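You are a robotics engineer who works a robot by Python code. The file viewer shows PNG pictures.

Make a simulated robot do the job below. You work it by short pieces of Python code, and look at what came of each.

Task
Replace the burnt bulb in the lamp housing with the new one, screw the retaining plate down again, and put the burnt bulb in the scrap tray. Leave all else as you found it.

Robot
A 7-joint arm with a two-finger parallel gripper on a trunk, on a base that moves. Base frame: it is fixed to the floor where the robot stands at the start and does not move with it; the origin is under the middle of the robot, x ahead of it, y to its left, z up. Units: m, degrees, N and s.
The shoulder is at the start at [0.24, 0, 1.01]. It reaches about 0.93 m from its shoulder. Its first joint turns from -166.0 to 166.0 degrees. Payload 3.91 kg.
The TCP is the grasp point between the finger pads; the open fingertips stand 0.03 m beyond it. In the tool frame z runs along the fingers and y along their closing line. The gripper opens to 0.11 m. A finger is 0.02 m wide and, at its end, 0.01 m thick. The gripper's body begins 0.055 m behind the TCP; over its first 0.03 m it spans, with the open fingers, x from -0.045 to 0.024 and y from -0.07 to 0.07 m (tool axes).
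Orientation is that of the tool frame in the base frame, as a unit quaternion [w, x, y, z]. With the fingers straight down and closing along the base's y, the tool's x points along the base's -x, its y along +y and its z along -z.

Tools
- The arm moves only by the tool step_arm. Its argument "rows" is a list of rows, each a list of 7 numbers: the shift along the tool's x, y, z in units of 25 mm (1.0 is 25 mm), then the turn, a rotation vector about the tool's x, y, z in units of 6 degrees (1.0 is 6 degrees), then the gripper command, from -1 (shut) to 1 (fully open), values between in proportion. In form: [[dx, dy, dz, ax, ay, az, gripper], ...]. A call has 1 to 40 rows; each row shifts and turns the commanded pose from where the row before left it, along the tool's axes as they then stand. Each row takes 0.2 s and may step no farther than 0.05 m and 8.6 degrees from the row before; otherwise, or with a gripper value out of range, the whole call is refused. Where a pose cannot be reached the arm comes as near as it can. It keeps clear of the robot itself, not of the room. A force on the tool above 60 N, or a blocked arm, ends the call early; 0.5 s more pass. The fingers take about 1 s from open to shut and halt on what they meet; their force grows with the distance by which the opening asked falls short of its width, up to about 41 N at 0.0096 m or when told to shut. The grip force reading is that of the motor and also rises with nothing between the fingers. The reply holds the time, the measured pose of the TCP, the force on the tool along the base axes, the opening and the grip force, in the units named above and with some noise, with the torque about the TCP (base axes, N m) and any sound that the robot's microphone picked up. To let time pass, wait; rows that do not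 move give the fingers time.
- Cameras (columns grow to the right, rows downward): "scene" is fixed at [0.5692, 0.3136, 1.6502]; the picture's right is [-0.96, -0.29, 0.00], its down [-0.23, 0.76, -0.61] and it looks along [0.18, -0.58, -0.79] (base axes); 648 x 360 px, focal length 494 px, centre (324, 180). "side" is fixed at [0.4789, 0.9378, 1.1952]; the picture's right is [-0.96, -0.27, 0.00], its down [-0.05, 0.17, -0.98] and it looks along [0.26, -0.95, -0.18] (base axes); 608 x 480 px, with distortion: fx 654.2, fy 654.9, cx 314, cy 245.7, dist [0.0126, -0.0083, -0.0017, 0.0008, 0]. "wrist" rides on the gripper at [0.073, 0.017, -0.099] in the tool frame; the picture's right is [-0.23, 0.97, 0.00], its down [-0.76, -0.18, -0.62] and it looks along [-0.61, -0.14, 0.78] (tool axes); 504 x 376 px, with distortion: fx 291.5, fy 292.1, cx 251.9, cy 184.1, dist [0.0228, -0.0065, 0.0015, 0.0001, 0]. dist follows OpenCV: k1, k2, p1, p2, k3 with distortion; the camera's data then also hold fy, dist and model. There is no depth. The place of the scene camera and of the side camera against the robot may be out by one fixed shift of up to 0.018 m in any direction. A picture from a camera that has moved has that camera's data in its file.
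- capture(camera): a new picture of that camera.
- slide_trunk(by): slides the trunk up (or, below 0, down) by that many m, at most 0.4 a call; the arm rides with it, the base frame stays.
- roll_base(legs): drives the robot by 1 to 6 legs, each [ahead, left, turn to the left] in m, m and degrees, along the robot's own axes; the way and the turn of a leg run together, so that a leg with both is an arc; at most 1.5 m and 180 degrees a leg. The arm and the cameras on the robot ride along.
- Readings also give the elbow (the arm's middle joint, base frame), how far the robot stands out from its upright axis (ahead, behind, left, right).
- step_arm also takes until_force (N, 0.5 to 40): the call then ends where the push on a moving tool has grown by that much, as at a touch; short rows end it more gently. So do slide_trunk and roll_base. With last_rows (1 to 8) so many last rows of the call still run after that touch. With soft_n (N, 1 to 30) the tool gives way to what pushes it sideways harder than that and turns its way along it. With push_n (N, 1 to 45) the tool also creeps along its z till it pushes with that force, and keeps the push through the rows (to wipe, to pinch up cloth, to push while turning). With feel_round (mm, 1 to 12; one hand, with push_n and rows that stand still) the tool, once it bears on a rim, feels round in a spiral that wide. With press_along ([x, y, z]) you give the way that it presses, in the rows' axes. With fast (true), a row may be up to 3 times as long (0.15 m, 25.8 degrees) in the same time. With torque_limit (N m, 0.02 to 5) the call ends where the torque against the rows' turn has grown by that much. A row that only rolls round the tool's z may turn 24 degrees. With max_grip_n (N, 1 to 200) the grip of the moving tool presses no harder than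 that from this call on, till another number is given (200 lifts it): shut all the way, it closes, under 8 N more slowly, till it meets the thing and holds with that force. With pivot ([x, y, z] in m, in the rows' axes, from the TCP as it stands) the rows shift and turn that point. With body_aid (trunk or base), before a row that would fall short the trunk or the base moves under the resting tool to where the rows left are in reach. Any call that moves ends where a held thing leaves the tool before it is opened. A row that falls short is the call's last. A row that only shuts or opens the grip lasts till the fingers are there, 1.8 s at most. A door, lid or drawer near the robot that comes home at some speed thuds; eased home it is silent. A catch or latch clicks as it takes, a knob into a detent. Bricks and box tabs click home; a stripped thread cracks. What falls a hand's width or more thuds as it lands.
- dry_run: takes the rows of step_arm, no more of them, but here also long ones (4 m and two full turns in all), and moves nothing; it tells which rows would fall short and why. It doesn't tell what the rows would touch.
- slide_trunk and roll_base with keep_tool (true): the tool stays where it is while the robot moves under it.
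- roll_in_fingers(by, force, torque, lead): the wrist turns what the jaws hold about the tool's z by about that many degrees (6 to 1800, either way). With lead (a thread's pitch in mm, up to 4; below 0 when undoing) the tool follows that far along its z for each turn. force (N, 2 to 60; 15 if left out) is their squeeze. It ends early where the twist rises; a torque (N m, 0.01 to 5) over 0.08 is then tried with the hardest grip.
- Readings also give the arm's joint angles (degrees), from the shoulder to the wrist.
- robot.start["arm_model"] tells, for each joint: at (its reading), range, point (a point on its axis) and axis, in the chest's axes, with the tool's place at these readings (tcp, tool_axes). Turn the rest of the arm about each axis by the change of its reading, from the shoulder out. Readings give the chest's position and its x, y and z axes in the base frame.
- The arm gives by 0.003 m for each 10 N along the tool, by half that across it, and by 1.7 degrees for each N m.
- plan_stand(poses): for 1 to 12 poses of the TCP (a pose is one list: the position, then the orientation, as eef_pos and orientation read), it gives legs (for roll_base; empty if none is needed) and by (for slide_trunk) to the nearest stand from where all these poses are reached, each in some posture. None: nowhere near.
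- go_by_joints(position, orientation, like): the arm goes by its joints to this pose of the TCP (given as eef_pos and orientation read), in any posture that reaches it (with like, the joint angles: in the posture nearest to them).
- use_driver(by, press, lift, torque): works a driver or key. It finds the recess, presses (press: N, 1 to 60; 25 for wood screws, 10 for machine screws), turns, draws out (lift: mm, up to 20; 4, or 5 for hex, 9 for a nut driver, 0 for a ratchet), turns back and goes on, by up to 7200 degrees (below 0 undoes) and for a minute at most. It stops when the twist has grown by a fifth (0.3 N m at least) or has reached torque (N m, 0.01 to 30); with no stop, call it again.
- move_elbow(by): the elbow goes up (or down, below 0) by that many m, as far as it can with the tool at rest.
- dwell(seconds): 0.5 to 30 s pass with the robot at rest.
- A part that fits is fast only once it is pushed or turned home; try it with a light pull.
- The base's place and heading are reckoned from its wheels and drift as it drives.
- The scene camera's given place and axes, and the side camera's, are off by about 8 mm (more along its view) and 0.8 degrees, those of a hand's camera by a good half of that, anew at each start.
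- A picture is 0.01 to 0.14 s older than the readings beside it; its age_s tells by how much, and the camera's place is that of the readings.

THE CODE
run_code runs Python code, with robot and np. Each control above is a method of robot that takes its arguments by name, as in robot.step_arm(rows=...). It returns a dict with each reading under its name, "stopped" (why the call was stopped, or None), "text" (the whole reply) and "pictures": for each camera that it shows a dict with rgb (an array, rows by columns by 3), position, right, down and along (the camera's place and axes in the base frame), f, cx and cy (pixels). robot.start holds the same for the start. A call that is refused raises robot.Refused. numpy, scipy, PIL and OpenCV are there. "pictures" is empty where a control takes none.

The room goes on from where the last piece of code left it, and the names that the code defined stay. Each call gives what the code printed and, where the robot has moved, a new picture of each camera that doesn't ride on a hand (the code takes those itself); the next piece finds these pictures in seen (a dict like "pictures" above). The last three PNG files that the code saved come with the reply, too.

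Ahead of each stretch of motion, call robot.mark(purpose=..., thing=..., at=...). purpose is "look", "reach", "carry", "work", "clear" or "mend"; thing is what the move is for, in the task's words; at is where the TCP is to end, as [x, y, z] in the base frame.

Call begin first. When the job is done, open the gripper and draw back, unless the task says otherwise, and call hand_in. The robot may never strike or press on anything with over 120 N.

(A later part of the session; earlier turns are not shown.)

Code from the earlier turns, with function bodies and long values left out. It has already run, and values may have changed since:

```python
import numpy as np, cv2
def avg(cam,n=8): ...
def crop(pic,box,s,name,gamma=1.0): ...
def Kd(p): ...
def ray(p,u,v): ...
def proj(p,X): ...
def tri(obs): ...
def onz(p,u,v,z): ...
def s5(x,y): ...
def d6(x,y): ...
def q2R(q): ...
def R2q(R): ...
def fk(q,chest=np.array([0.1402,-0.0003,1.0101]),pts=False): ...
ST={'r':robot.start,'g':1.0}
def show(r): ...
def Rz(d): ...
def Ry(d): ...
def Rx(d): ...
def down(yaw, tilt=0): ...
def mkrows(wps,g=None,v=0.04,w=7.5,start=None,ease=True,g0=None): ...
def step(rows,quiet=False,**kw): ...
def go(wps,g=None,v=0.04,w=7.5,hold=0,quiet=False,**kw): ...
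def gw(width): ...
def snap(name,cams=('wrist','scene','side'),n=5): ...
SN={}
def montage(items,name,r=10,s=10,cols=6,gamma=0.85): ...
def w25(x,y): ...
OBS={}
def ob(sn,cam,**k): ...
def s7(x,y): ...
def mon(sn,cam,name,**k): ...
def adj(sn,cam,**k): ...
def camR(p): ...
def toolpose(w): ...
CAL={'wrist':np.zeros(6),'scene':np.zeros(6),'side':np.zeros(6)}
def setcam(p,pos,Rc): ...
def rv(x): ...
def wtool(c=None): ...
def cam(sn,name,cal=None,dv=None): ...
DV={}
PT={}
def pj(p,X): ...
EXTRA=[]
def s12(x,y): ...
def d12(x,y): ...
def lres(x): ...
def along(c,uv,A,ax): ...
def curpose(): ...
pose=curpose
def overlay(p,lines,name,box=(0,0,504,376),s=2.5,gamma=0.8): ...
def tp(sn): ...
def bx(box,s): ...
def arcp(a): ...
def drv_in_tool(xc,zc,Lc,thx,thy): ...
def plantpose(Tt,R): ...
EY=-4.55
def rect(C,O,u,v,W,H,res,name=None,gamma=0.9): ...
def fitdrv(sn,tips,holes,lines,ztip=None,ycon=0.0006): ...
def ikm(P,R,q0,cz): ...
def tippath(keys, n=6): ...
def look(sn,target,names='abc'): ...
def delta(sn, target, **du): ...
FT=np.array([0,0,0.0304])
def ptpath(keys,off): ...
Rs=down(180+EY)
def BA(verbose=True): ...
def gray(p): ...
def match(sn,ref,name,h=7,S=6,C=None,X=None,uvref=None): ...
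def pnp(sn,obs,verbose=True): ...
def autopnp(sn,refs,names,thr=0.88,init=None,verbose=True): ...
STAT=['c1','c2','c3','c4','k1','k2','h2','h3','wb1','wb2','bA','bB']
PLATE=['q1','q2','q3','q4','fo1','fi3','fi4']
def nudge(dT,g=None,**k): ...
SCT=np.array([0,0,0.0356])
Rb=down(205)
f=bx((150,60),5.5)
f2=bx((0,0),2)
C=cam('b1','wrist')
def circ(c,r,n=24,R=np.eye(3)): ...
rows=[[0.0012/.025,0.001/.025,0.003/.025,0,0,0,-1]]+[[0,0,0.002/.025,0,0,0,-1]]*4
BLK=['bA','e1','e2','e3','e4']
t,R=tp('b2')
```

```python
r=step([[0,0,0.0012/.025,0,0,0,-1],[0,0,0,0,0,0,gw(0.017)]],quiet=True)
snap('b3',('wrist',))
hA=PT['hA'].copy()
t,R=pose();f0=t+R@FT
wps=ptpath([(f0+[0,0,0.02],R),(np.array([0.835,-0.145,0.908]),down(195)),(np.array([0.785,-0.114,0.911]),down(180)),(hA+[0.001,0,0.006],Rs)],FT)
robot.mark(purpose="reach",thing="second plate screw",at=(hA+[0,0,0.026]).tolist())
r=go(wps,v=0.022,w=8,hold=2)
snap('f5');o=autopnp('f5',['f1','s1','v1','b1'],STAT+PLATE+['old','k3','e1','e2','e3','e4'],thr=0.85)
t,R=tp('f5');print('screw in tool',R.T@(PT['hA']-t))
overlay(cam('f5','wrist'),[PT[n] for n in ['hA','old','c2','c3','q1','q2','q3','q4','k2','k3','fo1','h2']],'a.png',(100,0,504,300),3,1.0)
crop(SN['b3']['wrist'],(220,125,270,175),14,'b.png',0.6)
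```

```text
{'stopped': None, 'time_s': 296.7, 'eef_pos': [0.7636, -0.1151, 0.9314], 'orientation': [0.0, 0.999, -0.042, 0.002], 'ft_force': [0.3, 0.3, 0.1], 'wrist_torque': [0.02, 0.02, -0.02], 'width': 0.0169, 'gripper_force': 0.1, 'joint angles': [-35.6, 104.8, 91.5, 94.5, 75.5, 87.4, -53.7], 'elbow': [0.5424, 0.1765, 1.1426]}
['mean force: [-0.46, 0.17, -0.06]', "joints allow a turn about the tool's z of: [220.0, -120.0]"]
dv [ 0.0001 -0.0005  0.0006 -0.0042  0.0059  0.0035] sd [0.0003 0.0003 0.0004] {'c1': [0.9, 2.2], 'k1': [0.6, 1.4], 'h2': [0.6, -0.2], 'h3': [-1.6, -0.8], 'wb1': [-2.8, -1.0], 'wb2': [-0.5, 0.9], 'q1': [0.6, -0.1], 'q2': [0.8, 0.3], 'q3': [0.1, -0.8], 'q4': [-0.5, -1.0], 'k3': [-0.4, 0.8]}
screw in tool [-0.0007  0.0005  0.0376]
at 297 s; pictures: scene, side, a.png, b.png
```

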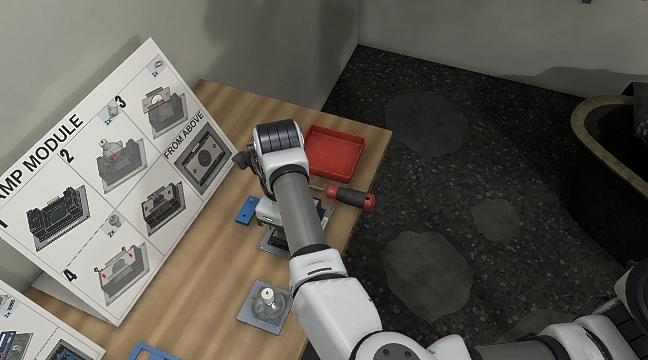

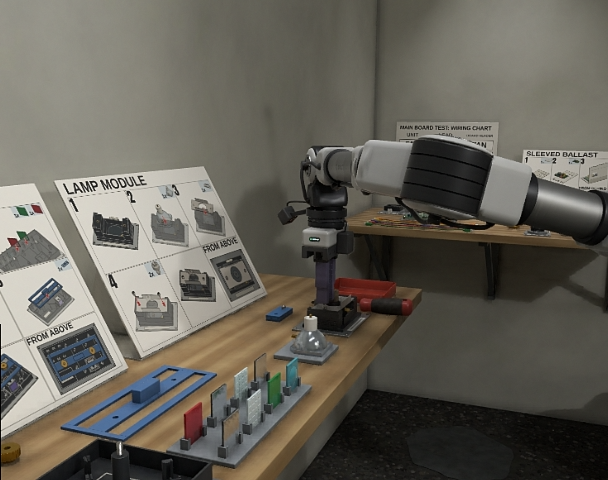

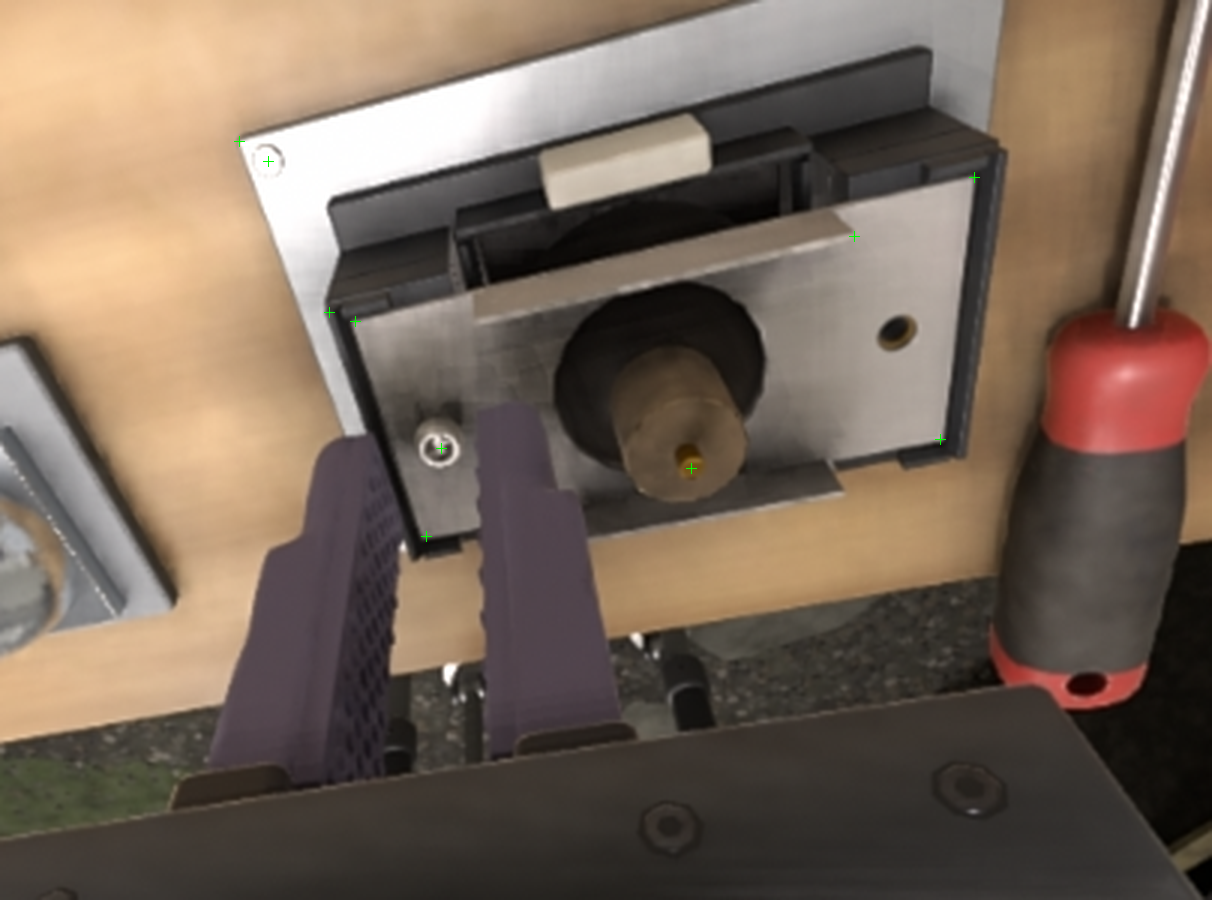

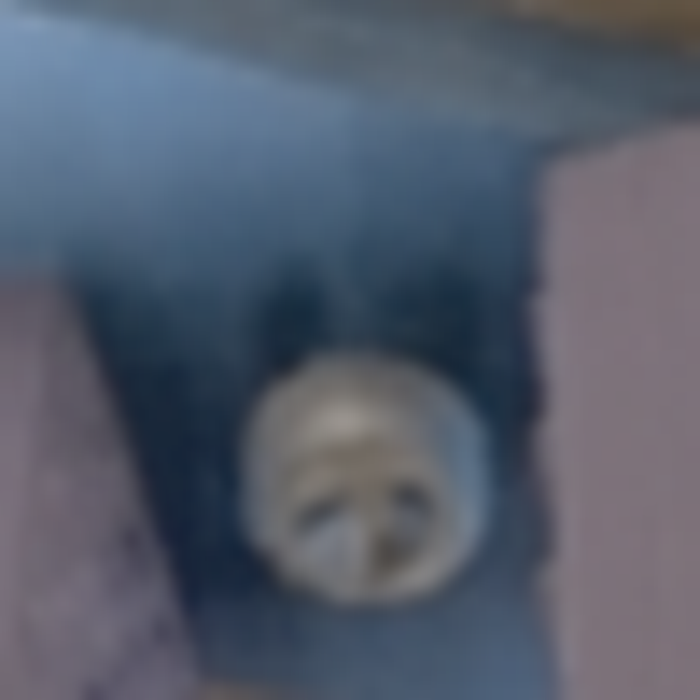

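```python
f=bx((100,0),3)
ob('f5','wrist',c3=f(268,160),k3=f(240,140),h2=f(328,311),q2=f(353,320),q3=f(425,538),h3=f(414,560),q1=f(974,177),q4=f(942,442),fo1=f(856,236),fo2=f(477,323),fi4=f(845,493),old=f(691,465),hA=f(440,449),h1=f(1006,150),h4=f(965,458),oB=f(897,332),n1=f(930,51),n2=f(328,207))
f=bx((40,0),3.5);ob('f1','wrist',n1=f(734,184),n2=f(122,341))
f=bx((150,60),5.5);ob('f4','wrist',h4=f(274,611),h1=f(803,587),q4=f(300,575),q1=f(770,552),c1=f(178,518),c2=f(914,483),k1=f(153,550),k2=f(946,514),old=f(482,180),fi4=f(255,444),fo1=f(786,421))
montage([(a+n,SN[a][c],*uv) for (a,c,n),uv in OBS.items() if a in('f5','f4') or n[0]=='n'],'a.png',cols=7,r=9)
```

```text
at 297 s; pictures: a.png
```

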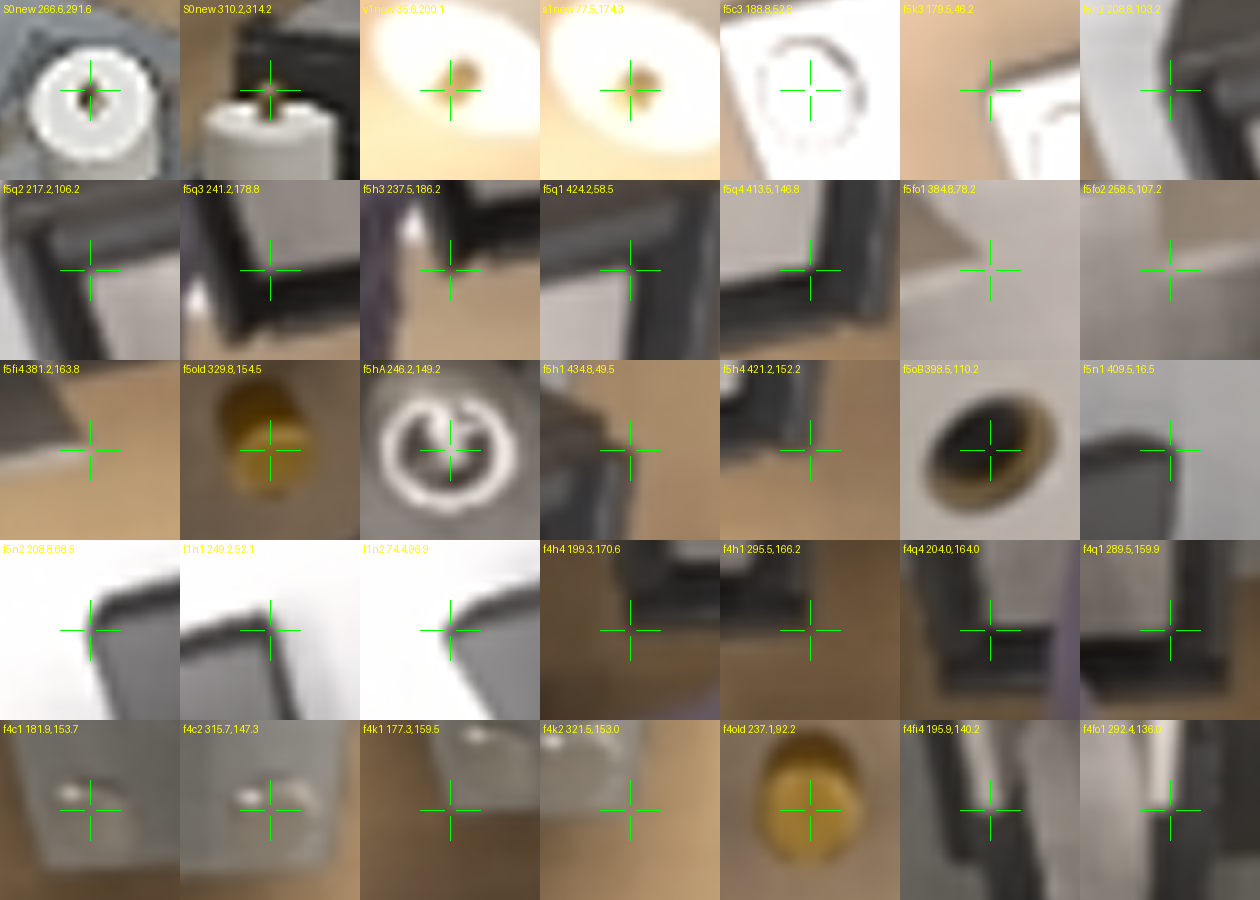

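```python
adj('f5','wrist',c3=(0,.3),q2=(-.4,.2),old=(0,1.0),hA=(-.2,.3),fo1=(0,-.3),n1=(.5,0),h4=(.4,0),h3=(-.4,.4),q3=(-.4,0),h2=(-.5,0))
adj('f4','wrist',c1=(0,1.0),c2=(0,.8),old=(0,.5),q1=(0,.3),q4=(-.3,-.3))
OBS.pop(('p1','wrist','q3'),None);OBS.pop(('w1','wrist','fo1'),None)
EXTRA.append(lambda cal,dv,P:[(P[c][2]-P['h2'][2])/.0002 for c in ['h1','h4']]+[(P['fo2'][2]-P['fo1'][2])/.0002,(P['n1'][2]-P['n2'][2])/.0002])
BA(False)
for n in ['hA','sA','sB','old','q1','q2','q3','q4','h1','h2','h3','h4','fo1','fo2','fi3','fi4','n1','n2','bA','bB']: print(n,PT[n])
print(DV['f5'],CAL['wrist'],CAL['f'])
for sn in ['f5','f4','f1']:
    C=cam(sn,'wrist');print({n:(pj(C,PT[n])-uv).round(1).tolist() for (a,c,n),uv in OBS.items() if a==sn and n in PT})
t,R=tp('f5');print('screw in tool',R.T@(PT['hA']-t),'hole B',onz(cam('f5','wrist'),*OBS['f5','wrist','oB'],PT['q1'][2]))
```

```text
hA [ 0.761  -0.1146  0.8945]
sA [ 0.7611 -0.1147  0.8908]
sB [ 0.7545 -0.1979  0.8909]
old [ 0.7576 -0.1559  0.9161]
q1 [ 0.7783 -0.2096  0.887 ]
q2 [ 0.7864 -0.1065  0.887 ]
q3 [ 0.737  -0.1025  0.887 ]
q4 [ 0.7286 -0.2057  0.8869]
h1 [ 0.7817 -0.213   0.889 ]
h2 [ 0.79   -0.1036  0.8891]
h3 [ 0.734  -0.0993  0.8892]
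h4 [ 0.7254 -0.2089  0.8891]
fo1 [ 0.7797 -0.1877  0.8985]
fo2 [ 0.7843 -0.1288  0.8984]
fi3 [ 0.7357 -0.1243  0.8985]
fi4 [ 0.7314 -0.1838  0.8985]
n1 [ 0.7906 -0.2143  0.8582]
n2 [ 0.7988 -0.1037  0.8582]
bA [ 0.8631 -0.1474  0.8606]
bB [ 0.8605 -0.181   0.8606]
[-0.0005 -0.0007 -0.0002  0.0013 -0.0007  0.0013] [ 0.0081  0.0054 -0.0035 -0.0026  0.0066  0.0019] [ 0.0097  0.0008  0.03    0.0231  0.0461  0.0253 -0.0639]
{'c3': [-0.0, 0.1], 'k3': [-0.1, 0.3], 'h2': [0.2, 0.2], 'q2': [0.1, 0.2], 'q3': [-0.3, 0.6], 'h3': [-0.1, -0.3], 'q1': [0.3, -0.2], 'q4': [0.2, -0.1], 'fo1': [-0.0, 0.0], 'fo2': [-0.0, -0.6], 'fi4': [-0.3, 0.0], 'old': [0.1, 0.4], 'hA': [0.3, -0.2], 'h1': [0.0, 0.2], 'h4': [-0.3, -0.2], 'n1': [-0.1, -0.1], 'n2': [0.1, -0.1]}
{'h4': [-0.1, 0.4], 'h1': [0.2, 0.0], 'q4': [0.1, -0.1], 'q1': [-0.3, -0.2], 'c1': [0.1, 0.0], 'c2': [0.3, 0.3], 'k1': [-0.3, -0.2], 'k2': [0.2, -0.1], 'old': [-0.1, -0.1], 'fi4': [0.4, 0.0], 'fo1': [-0.4, -0.0]}
{'q1': [-0.0, -0.1], 'q2': [-0.3, -0.1], 'q3': [0.1, -0.3], 'fo1': [-0.3, -0.3], 'fo2': [0.0, 0.7], 'fi3': [-0.1, 0.1], 'h2': [-0.1, -0.2], 'h3': [0.1, -0.3], 'c2': [0.1, -0.1], 'c3': [0.2, 0.1], 'k2': [0.4, 0.4], 'old': [0.2, -0.1], 'hB': [0.1, -0.3], 'hA': [-0.2, 0.1], 'wb1': [0.0, 0.0], 'wb2': [-0.2, -0.1], 'k3': [-0.1, 0.2], 'n1': [0.1, 0.1], 'n2': [-0.1, 0.2]}
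screw in tool [-0.0003  0.0003  0.0368] hole B [ 0.7548 -0.1977  0.887 ]
at 297 s; pictures: none, as the robot has not moved
```

```python
STAT=['c1','c2','c3','c4','k1','k2','k3','h1','h2','h3','h4','n1','n2','bA','e1','e2','e3','e4'];PLATE=['q1','q2','q3','q4','fo1','fo2','fi3','fi4']
r=step([[-0.0003/.025,0.0003/.025,0.005/.025,0,0,0,ST['g']],[0,0,0.004/.025,0,0,0,ST['g']],[0,0,0.002/.025,0,0,0,ST['g']]],until_force=4,quiet=True);print(r['stopped'])
snap('f6');o=autopnp('f6',['f5'],STAT+PLATE+['old'],init=DV['f5'])
t,R=tp('f6');print('screw in tool',R.T@(PT['hA']-t),'tips z',(t+R@[0,0,0.03])[2],R[:,2])
```

```text
None
dv [-0.0001 -0.0008  0.0008  0.001  -0.0007 -0.0003] sd [0.0001 0.0001 0.0002] {'c3': [0.1, -0.0], 'k3': [-0.2, 0.2], 'h1': [0.2, 0.0], 'h2': [0.1, 0.2], 'h3': [-0.2, -0.3], 'h4': [-0.3, -0.1], 'n1': [-0.0, 0.0], 'n2': [0.1, -0.0], 'q1': [0.2, 0.0], 'q2': [0.1, -0.0], 'q3': [-0.2, 0.4], 'q4': [0.2, -0.1], 'fo1': [-0.2, -0.0], 'fo2': [0.1, -0.5], 'fi4': [-0.3, -0.3], 'old': [0.3, 0.4]}
screw in tool [0.0003 0.0003 0.0254] tips z 0.8898407709818936 [ 0.0023  0.0005 -1.    ]
at 298 s; pictures: scene, side
```

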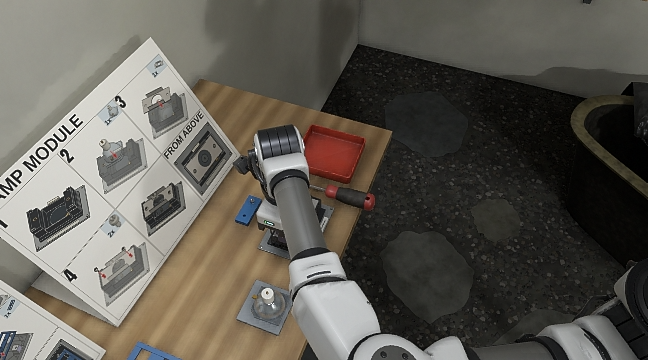

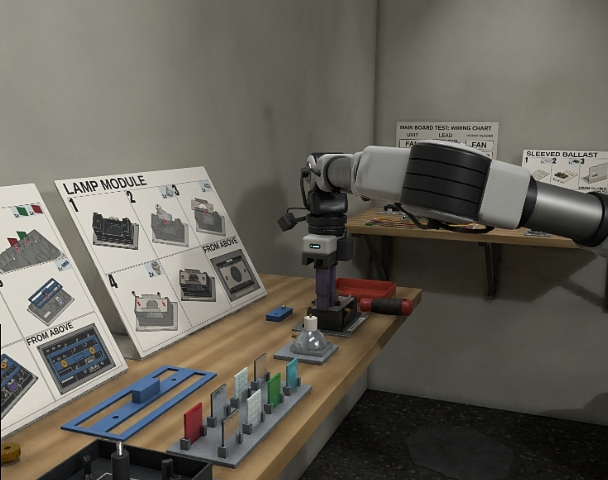

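```python
robot.mark(purpose="work",thing="second plate screw (spin out)",at=(t+[0,0,0.005]).tolist())
nudge([0.0002,0.0002,-0.001])
r=robot.roll_in_fingers(by=-1800,force=12,lead=-0.75);ST['r']=r;show(r)
snap('f7');o=autopnp('f7',['f5','f4','f1'],STAT+PLATE+['old'],thr=0.85)
t,R=tp('f7');print(np.degrees(np.arctan2(-R[1,0],-R[0,0])),'hole in tool',R.T@(np.r_[PT['hA'][:2],0.887]-t))
crop(SN['f7']['wrist'],(150,60,340,230),5.5,'a.png',0.8)
```

```text
{'stopped': 'it has come off its thread and is still held', 'time_s': 315.2, 'eef_pos': [0.7613, -0.1147, 0.9261], 'orientation': [0.0, 0.671, 0.742, 0.001], 'ft_force': [0.4, 0.2, 0.3], 'wrist_torque': [-0.01, -0.02, 0.01], 'width': 0.0076, 'gripper_force': 25.2, 'joint angles': [-34.9, 112.0, 98.9, 94.7, 68.6, 80.0, -152.0], 'elbow': [0.536, 0.1656, 1.1837]}
['fingers rolled: -280.0', 'strokes: 3', 'stopped: it has come off its thread and is still held']
dv [-0.0004 -0.0006 -0.0001  0.0008 -0.001  -0.0013] sd [0.0003 0.0005 0.0009] {'n1': [0.0, -0.5], 'n2': [0.5, 1.2], 'q3': [-0.5, -0.3]}
-84.223308226305 hole in tool [0.0006 0.     0.0397]
at 315 s; pictures: scene, side, a.png
```

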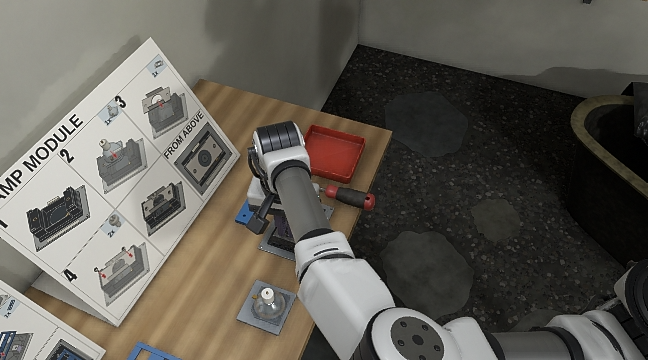

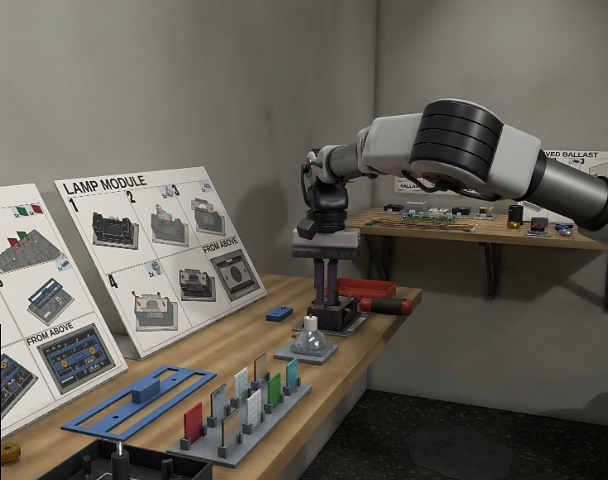

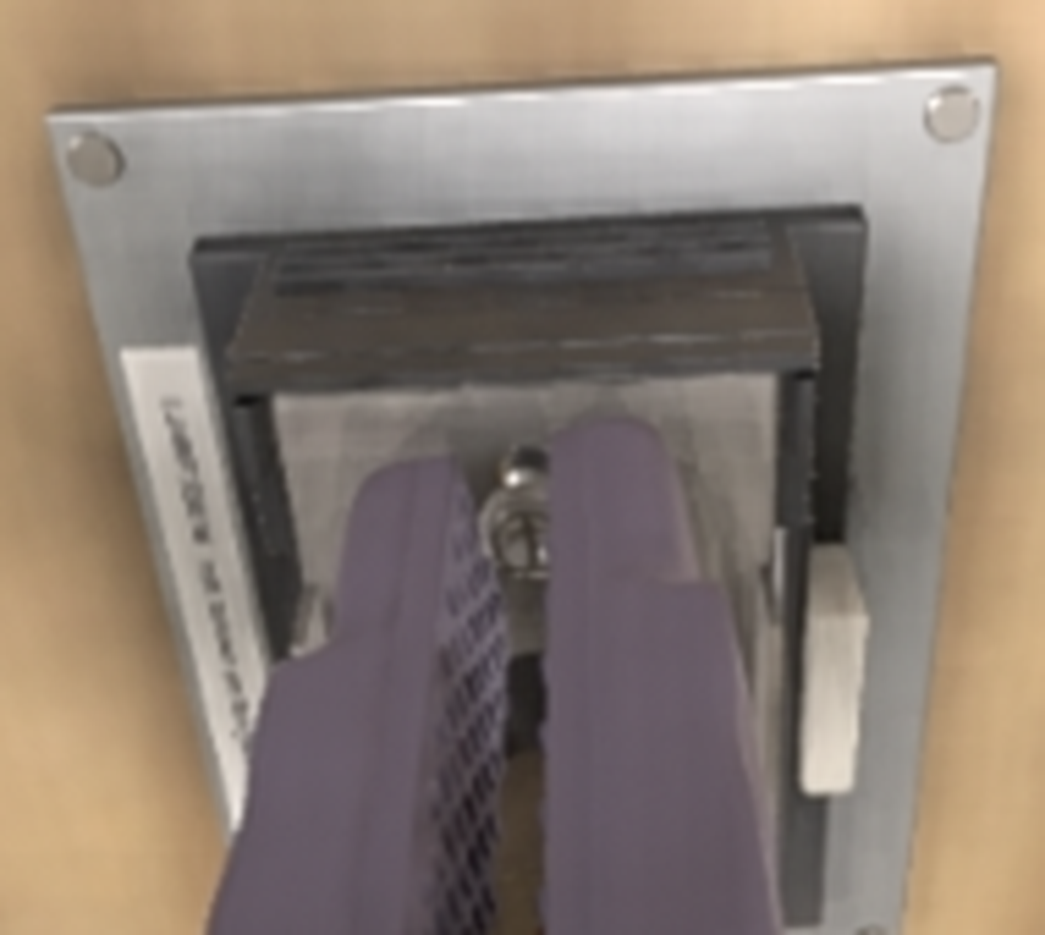

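```python
t,R=pose();f0=t+R@SCT
tgt=PT['bA']+[0.0008,0,0.005]
wps=ptpath([(f0+[0,0,0.016],R),(np.array([0.81,-0.12,0.908]),down(245)),(tgt+[-0.005,0.002,0.017],down(212)),(tgt,Rb)],SCT)
robot.mark(purpose="carry",thing="second plate screw (to the screw block)",at=(PT['bA']+[0,0,0.031]).tolist())
r=go(wps,g=-1,v=0.018,w=8,hold=2,max_grip_n=25)
snap('b4');o=autopnp('b4',['b1','f5'],[n for n in STAT if n!='bA'],thr=0.85)
t,R=tp('b4');print('hole in tool',R.T@(PT['bA']-t))
C=cam('b4','wrist')
overlay(C,[circ(PT['bA'],.003),circ(t+R@SCT,.002),circ(t+R@[0,0,0.0295],.004),circ(t+R@[0,0,0.0263],.0028)],'a.png',(220,125,270,175),18,0.6)
overlay(C,[PT[n] for n in STAT],'b.png',(100,50,450,300),3,0.9)
```

```text
{'stopped': None, 'time_s': 318.0, 'eef_pos': [0.864, -0.1476, 0.9013], 'orientation': [0.0, 0.976, 0.216, 0.001], 'ft_force': [-0.3, -0.3, 0.2], 'wrist_torque': [0.02, 0.03, 0.0], 'width': 0.0076, 'gripper_force': 24.7, 'joint angles': [-19.1, 101.2, 98.5, 65.4, 76.4, 87.1, -70.0], 'elbow': [0.5857, 0.0853, 1.1168]}
['mean force: [-0.26, -0.1, 0.31]', "joints allow a turn about the tool's z of: [240.0, -100.0]"]
dv [-0.001  -0.0007  0.0004 -0.001   0.0006 -0.0007] sd [0.0005 0.0003 0.0005] {'c3': [-0.0, -0.0], 'k2': [0.1, 0.3], 'k3': [0.2, -0.3], 'h2': [0.4, -0.7], 'n2': [-1.5, 3.0]}
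hole in tool [ 0.0003 -0.      0.0406]
at 318 s; pictures: scene, side, a.png, b.png
```

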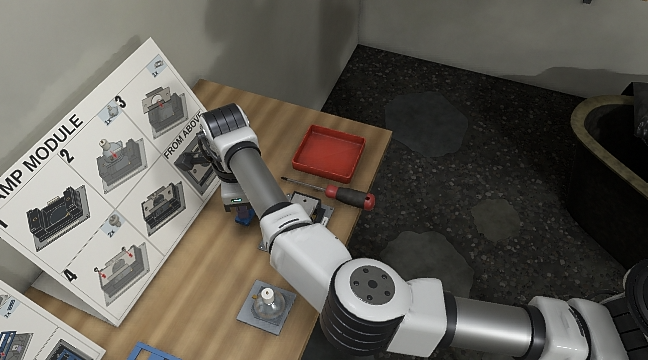

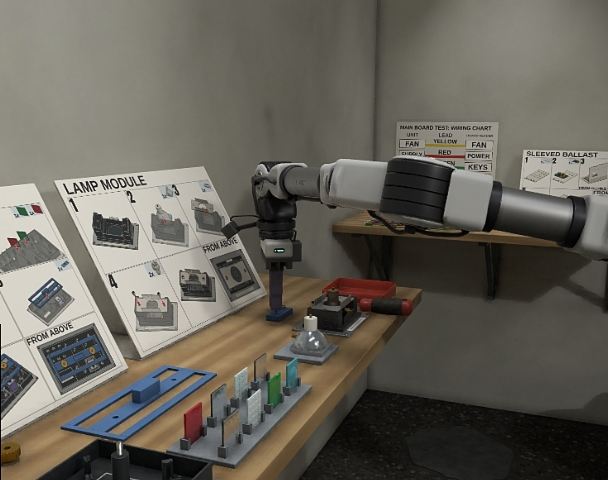

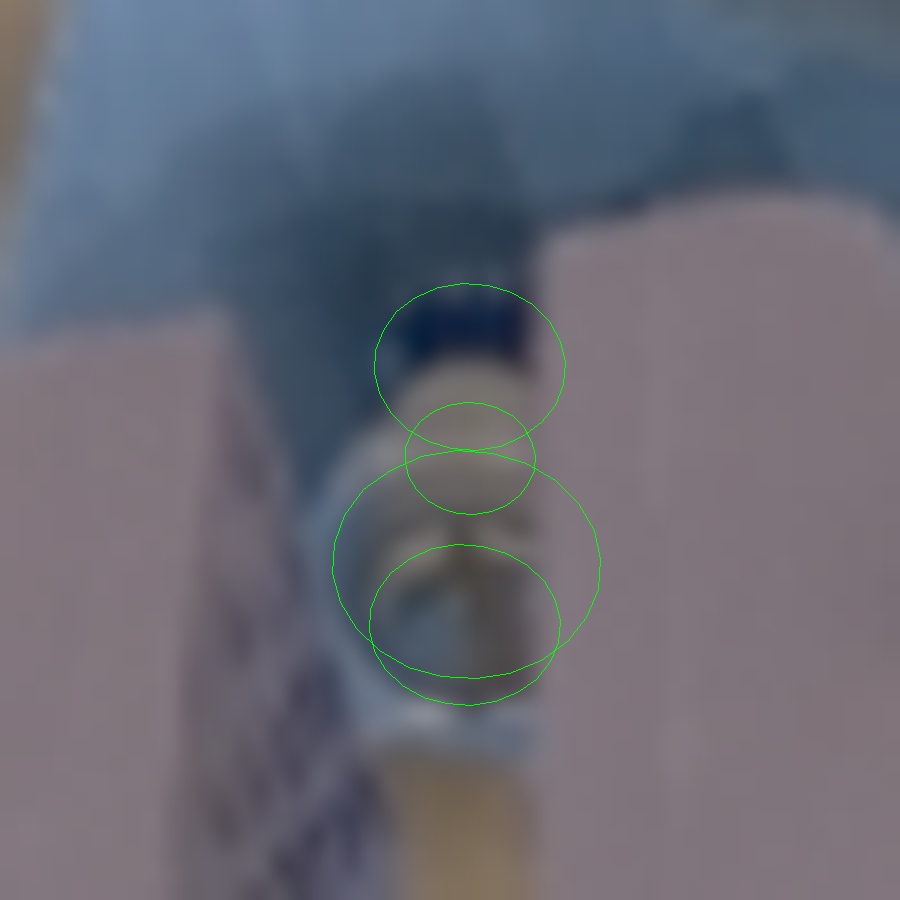

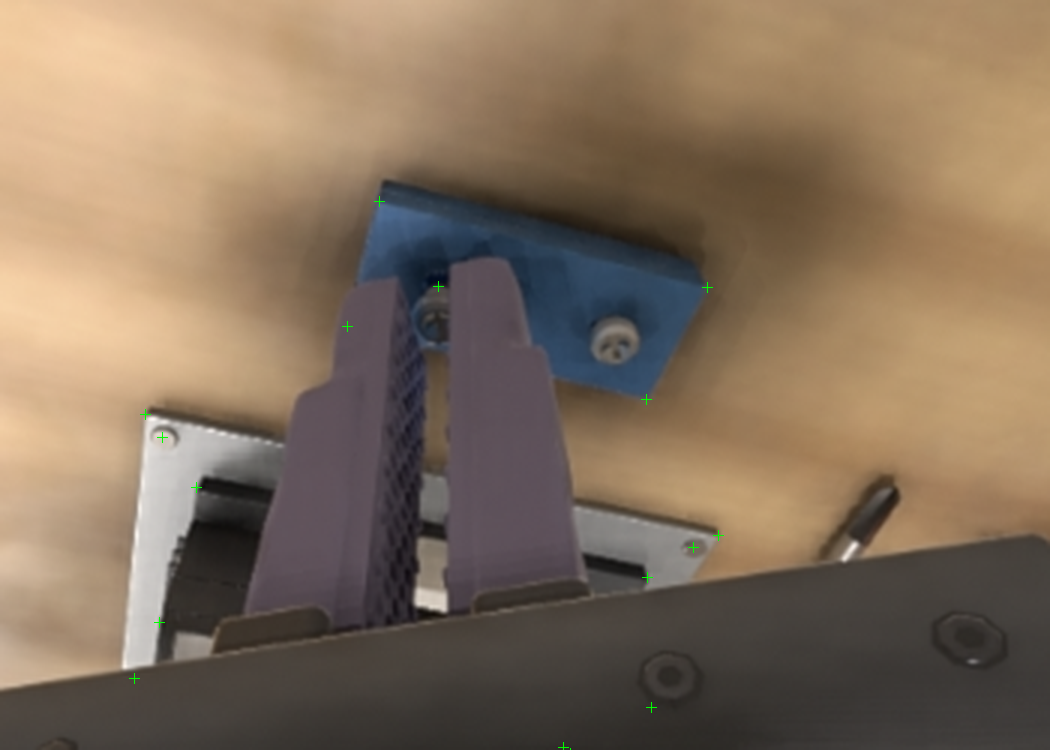

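```python
rows=[[0.0002/.025,0,0.003/.025,0,0,0,-1]]+[[0,0,0.002/.025,0,0,0,-1]]*3
r=step(rows,until_force=2.5)
snap('b5');o=autopnp('b5',['b1','f5'],[n for n in STAT if n not in('bA','n2')],thr=0.85,init=DV['b4'])
t,R=tp('b5');print('hole in tool',R.T@(PT['bA']-t))
overlay(cam('b5','wrist'),[circ(PT['bA'],.003)],'a.png',(220,125,270,175),18,0.6)
```

```text
{'stopped': "stopped in row 4: the force on the tool changed by as much as was asked; the commanded pose now lies on the row's line, as far along as the tool got", 'time_s': 319.5, 'eef_pos': [0.8631, -0.1466, 0.8935], 'orientation': [0.0, 0.976, 0.216, 0.001], 'ft_force': [0.2, 0.4, 0.9], 'wrist_torque': [0.03, -0.01, 0.03], 'width': 0.0076, 'gripper_force': 24.7, 'joint angles': [-19.3, 100.7, 98.9, 65.8, 76.7, 86.4, -70.2], 'elbow': [0.5877, 0.082, 1.1146]}
["joints allow a turn about the tool's z of: [240.0, -100.0]", "stopped in row 4: the force on the tool changed by as much as was asked; the commanded pose now lies on the row's line, as far along as the tool got"]
dv [ 0.0004 -0.0008  0.0008 -0.0006  0.0001 -0.0003] sd [0.0005 0.0003 0.0005] {'c3': [-0.1, 0.1], 'k2': [0.1, 0.1], 'k3': [0.1, -0.2]}
hole in tool [-0.0003 -0.0002  0.034 ]
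at 320 s; pictures: scene, side, a.png
```

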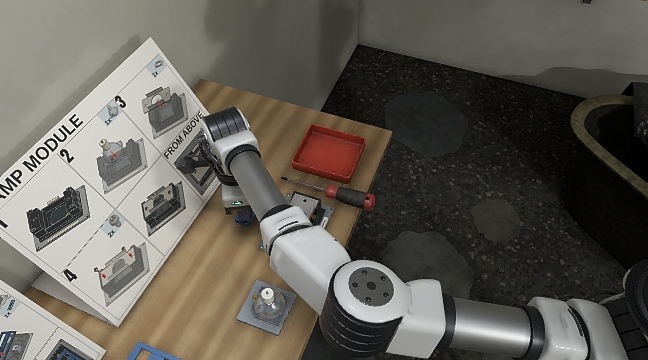

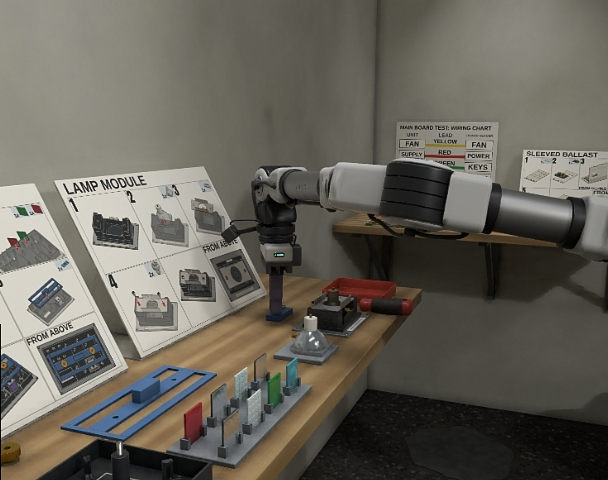

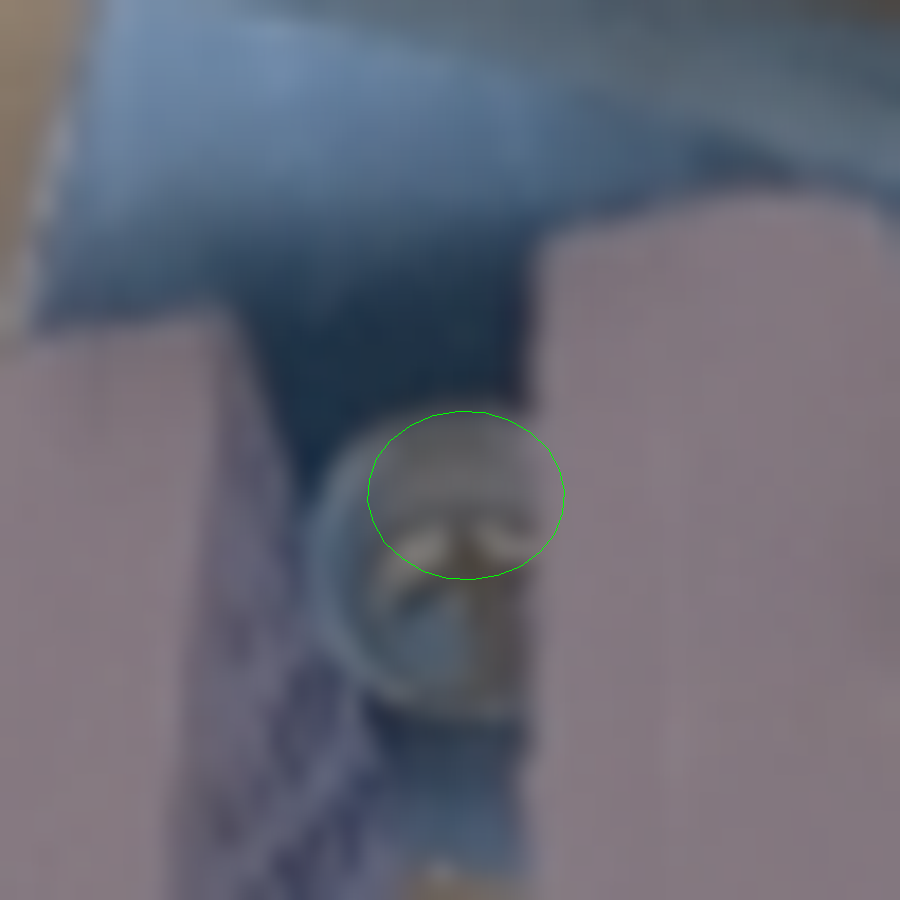

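```python
crop(SN['b5']['wrist'],(220,125,330,190),11,'a.png',0.6)
crop(SN['b5']['side'],(255,295,305,330),20,'b.png',0.6)
crop(SN['f6']['side'],(255,295,305,330),20,'c.png',0.6)
def onvert(C,uv,xy):
    o,r=ray(C,*uv);s=((np.array(xy[:2])-o[:2])@r[:2])/(r[:2]@r[:2]);X=o+s*r;return X,X[:2]-xy[:2]
print(onvert(cam('b4','wrist'),bx((100,50),3)(615,348),PT['bB']))
print(onvert(cam('b5','wrist'),bx((220,125),18)(455,620),PT['bA']))
print(onvert(cam('b2','wrist'),bx((220,125),18)(455,650),PT['bB']))
```

```text
(array([ 0.8609, -0.1818,  0.8677]), array([ 0.0004, -0.0008]))
(array([ 0.8631, -0.1472,  0.8674]), array([-0.    ,  0.0002]))
(array([ 0.8605, -0.1813,  0.8685]), array([ 0.    , -0.0003]))
at 320 s; pictures: a.png, b.png, c.png
```

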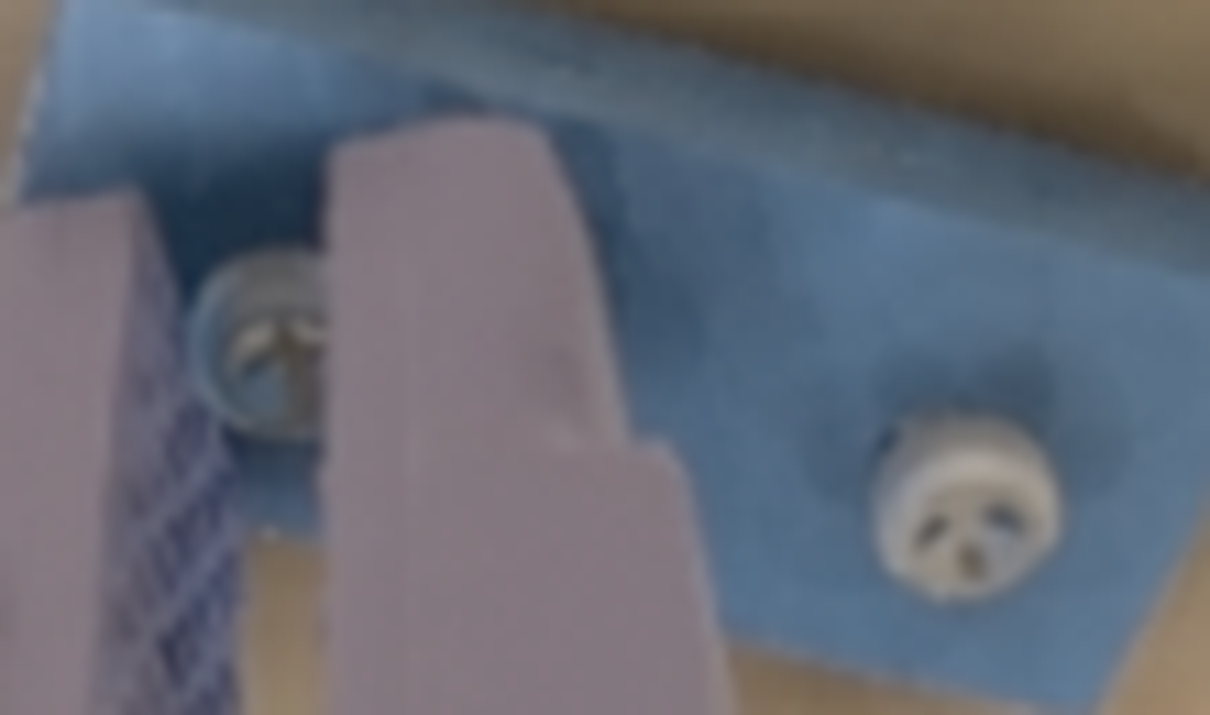

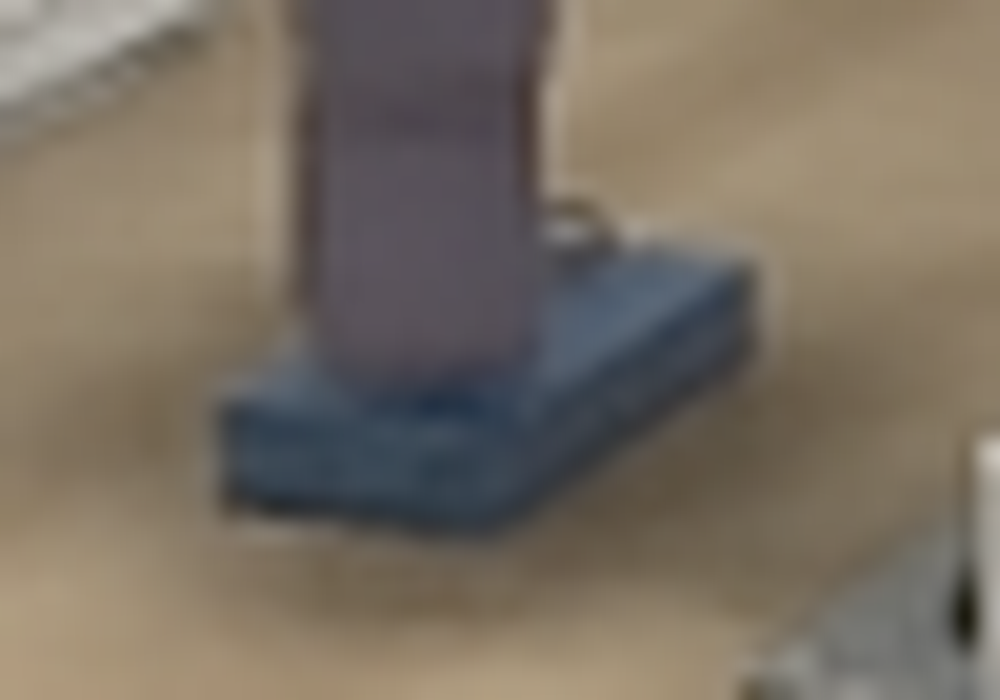

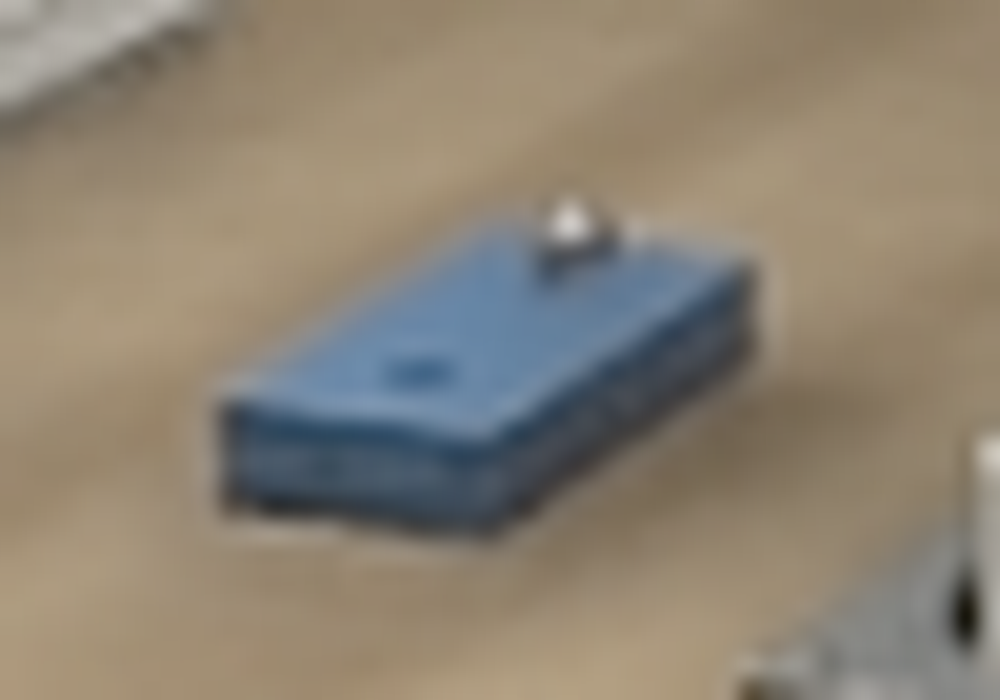

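```python
r=step([[0,0,0,0,0,0,gw(0.017)]],quiet=True)
snap('b6',('wrist',))
PC=np.mean([PT[n] for n in ['q1','q2','q3','q4']],0);print(PC,np.mean([PT[n] for n in ['fo1','fo2','fi3','fi4']],0),np.mean([PT[n] for n in ['h1','h2','h3','h4']],0))
v=PT['q2']+PT['q3']-PT['q1']-PT['q4'];print(np.degrees(np.arctan2(v[1],v[0])));v=PT['h2']+PT['h3']-PT['h1']-PT['h4'];print(np.degrees(np.arctan2(v[1],v[0])))
Rpl=down(90+EY)
t,R=pose();f0=t+R@FT
wps=ptpath([(f0+[0,0,0.018],R),(np.array([0.83,-0.15,0.925]),down(165)),(np.array([0.775,-0.156,0.93]),down(110)),(np.r_[PC[:2],0.92],down(90)),(np.r_[PC[:2],0.905],Rpl)],FT)
rows=mkrows(wps,v=0.025,w=8)
for i,row in enumerate(rows): row[6]=gw(0.017) if i<2 else gw(0.064)
robot.mark(purpose="reach",thing="retaining plate",at=[PC[0],PC[1],0.919])
r=step(rows+[[0,0,0,0,0,0,rows[-1][6]]]*2)
snap('pl1');o=autopnp('pl1',['w1','w2','f5','f4','f1'],STAT+PLATE+['old'],thr=0.85)
overlay(cam('pl1','wrist'),[PT[n] for n in STAT+PLATE+['old']],'a.png',(50,0,450,300),3,1.0)
crop(SN['b6']['wrist'],(220,125,330,190),9,'b.png',0.6)
```

```text
[ 0.7576 -0.1561  0.887 ] [ 0.7578 -0.1561  0.8985] [ 0.7578 -0.1562  0.8891]
85.4481740797103
85.55144843162655
{'stopped': None, 'time_s': 324.0, 'eef_pos': [0.7585, -0.1564, 0.9362], 'orientation': [0.0, -0.677, 0.736, -0.002], 'ft_force': [-0.4, -0.2, 0.1], 'wrist_torque': [-0.01, 0.0, -0.02], 'width': 0.0646, 'gripper_force': 0.1, 'joint angles': [-30.2, 100.8, 87.3, 92.5, 79.2, 92.0, 31.9], 'elbow': [0.5628, 0.1463, 1.1223]}
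['mean force: [-0.22, -0.05, 0.05]', "joints allow a turn about the tool's z of: [140.0, -210.0]"]
dv [-0.0015 -0.0004 -0.0005 -0.0008 -0.0032 -0.0005] sd [0.0002 0.0002 0.0003] {'k2': [0.8, -0.2], 'h2': [-1.2, -0.8], 'h3': [-1.2, -0.0], 'n1': [-0.9, 1.6], 'e2': [-1.0, -0.7], 'e3': [0.8, 0.8], 'e4': [0.1, 1.3], 'q1': [-0.1, -0.2], 'q2': [-0.2, -0.0], 'q3': [0.3, -0.3], 'q4': [0.3, -0.9], 'old': [2.4, 0.5]}
at 324 s; pictures: scene, side, a.png, b.png
```

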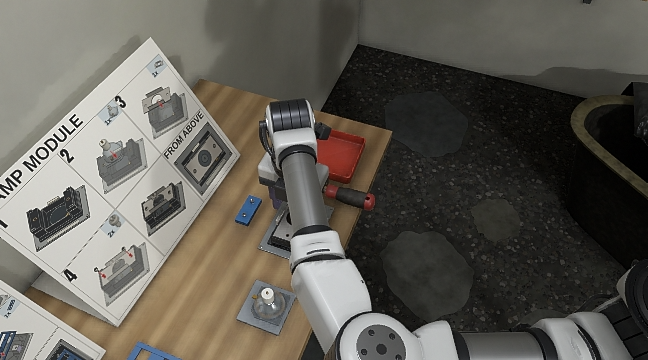

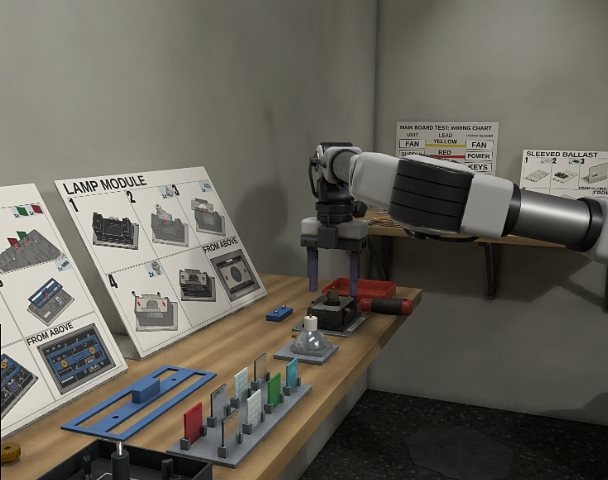

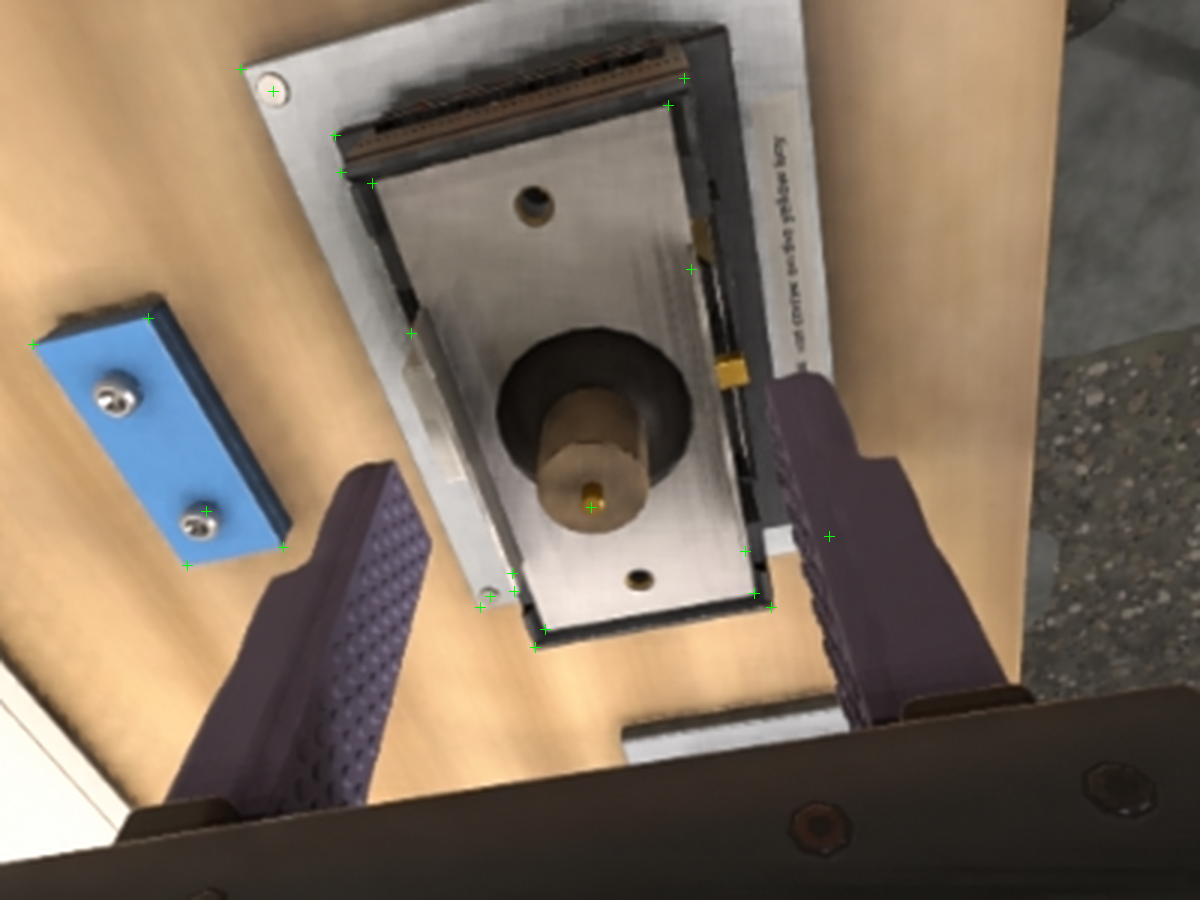

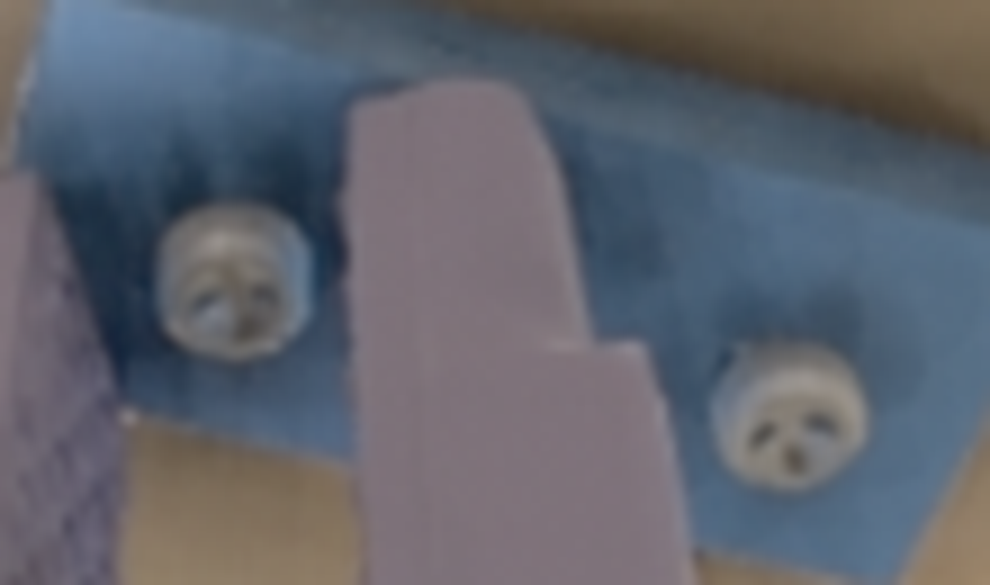

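```python
f=bx((50,0),3)
ob('pl1','wrist',c2=f(273,90),k2=f(244,67),q1=f(373,184),q4=f(668,107),q2=f(545,630),q3=f(754,594),h2=f(537,649),h3=f(773,607),c3=f(490,596),e1=f(33,346),e4=f(150,316),e2=f(189,567),e3=f(282,544),old=f(592,505),oB=f(534,205),oA=f(640,579),n1=f(335,137),n4=f(726,32))
mon(['pl1'],['wrist'],'a.png',cols=6,r=10)
```

```text
at 324 s; pictures: a.png
```

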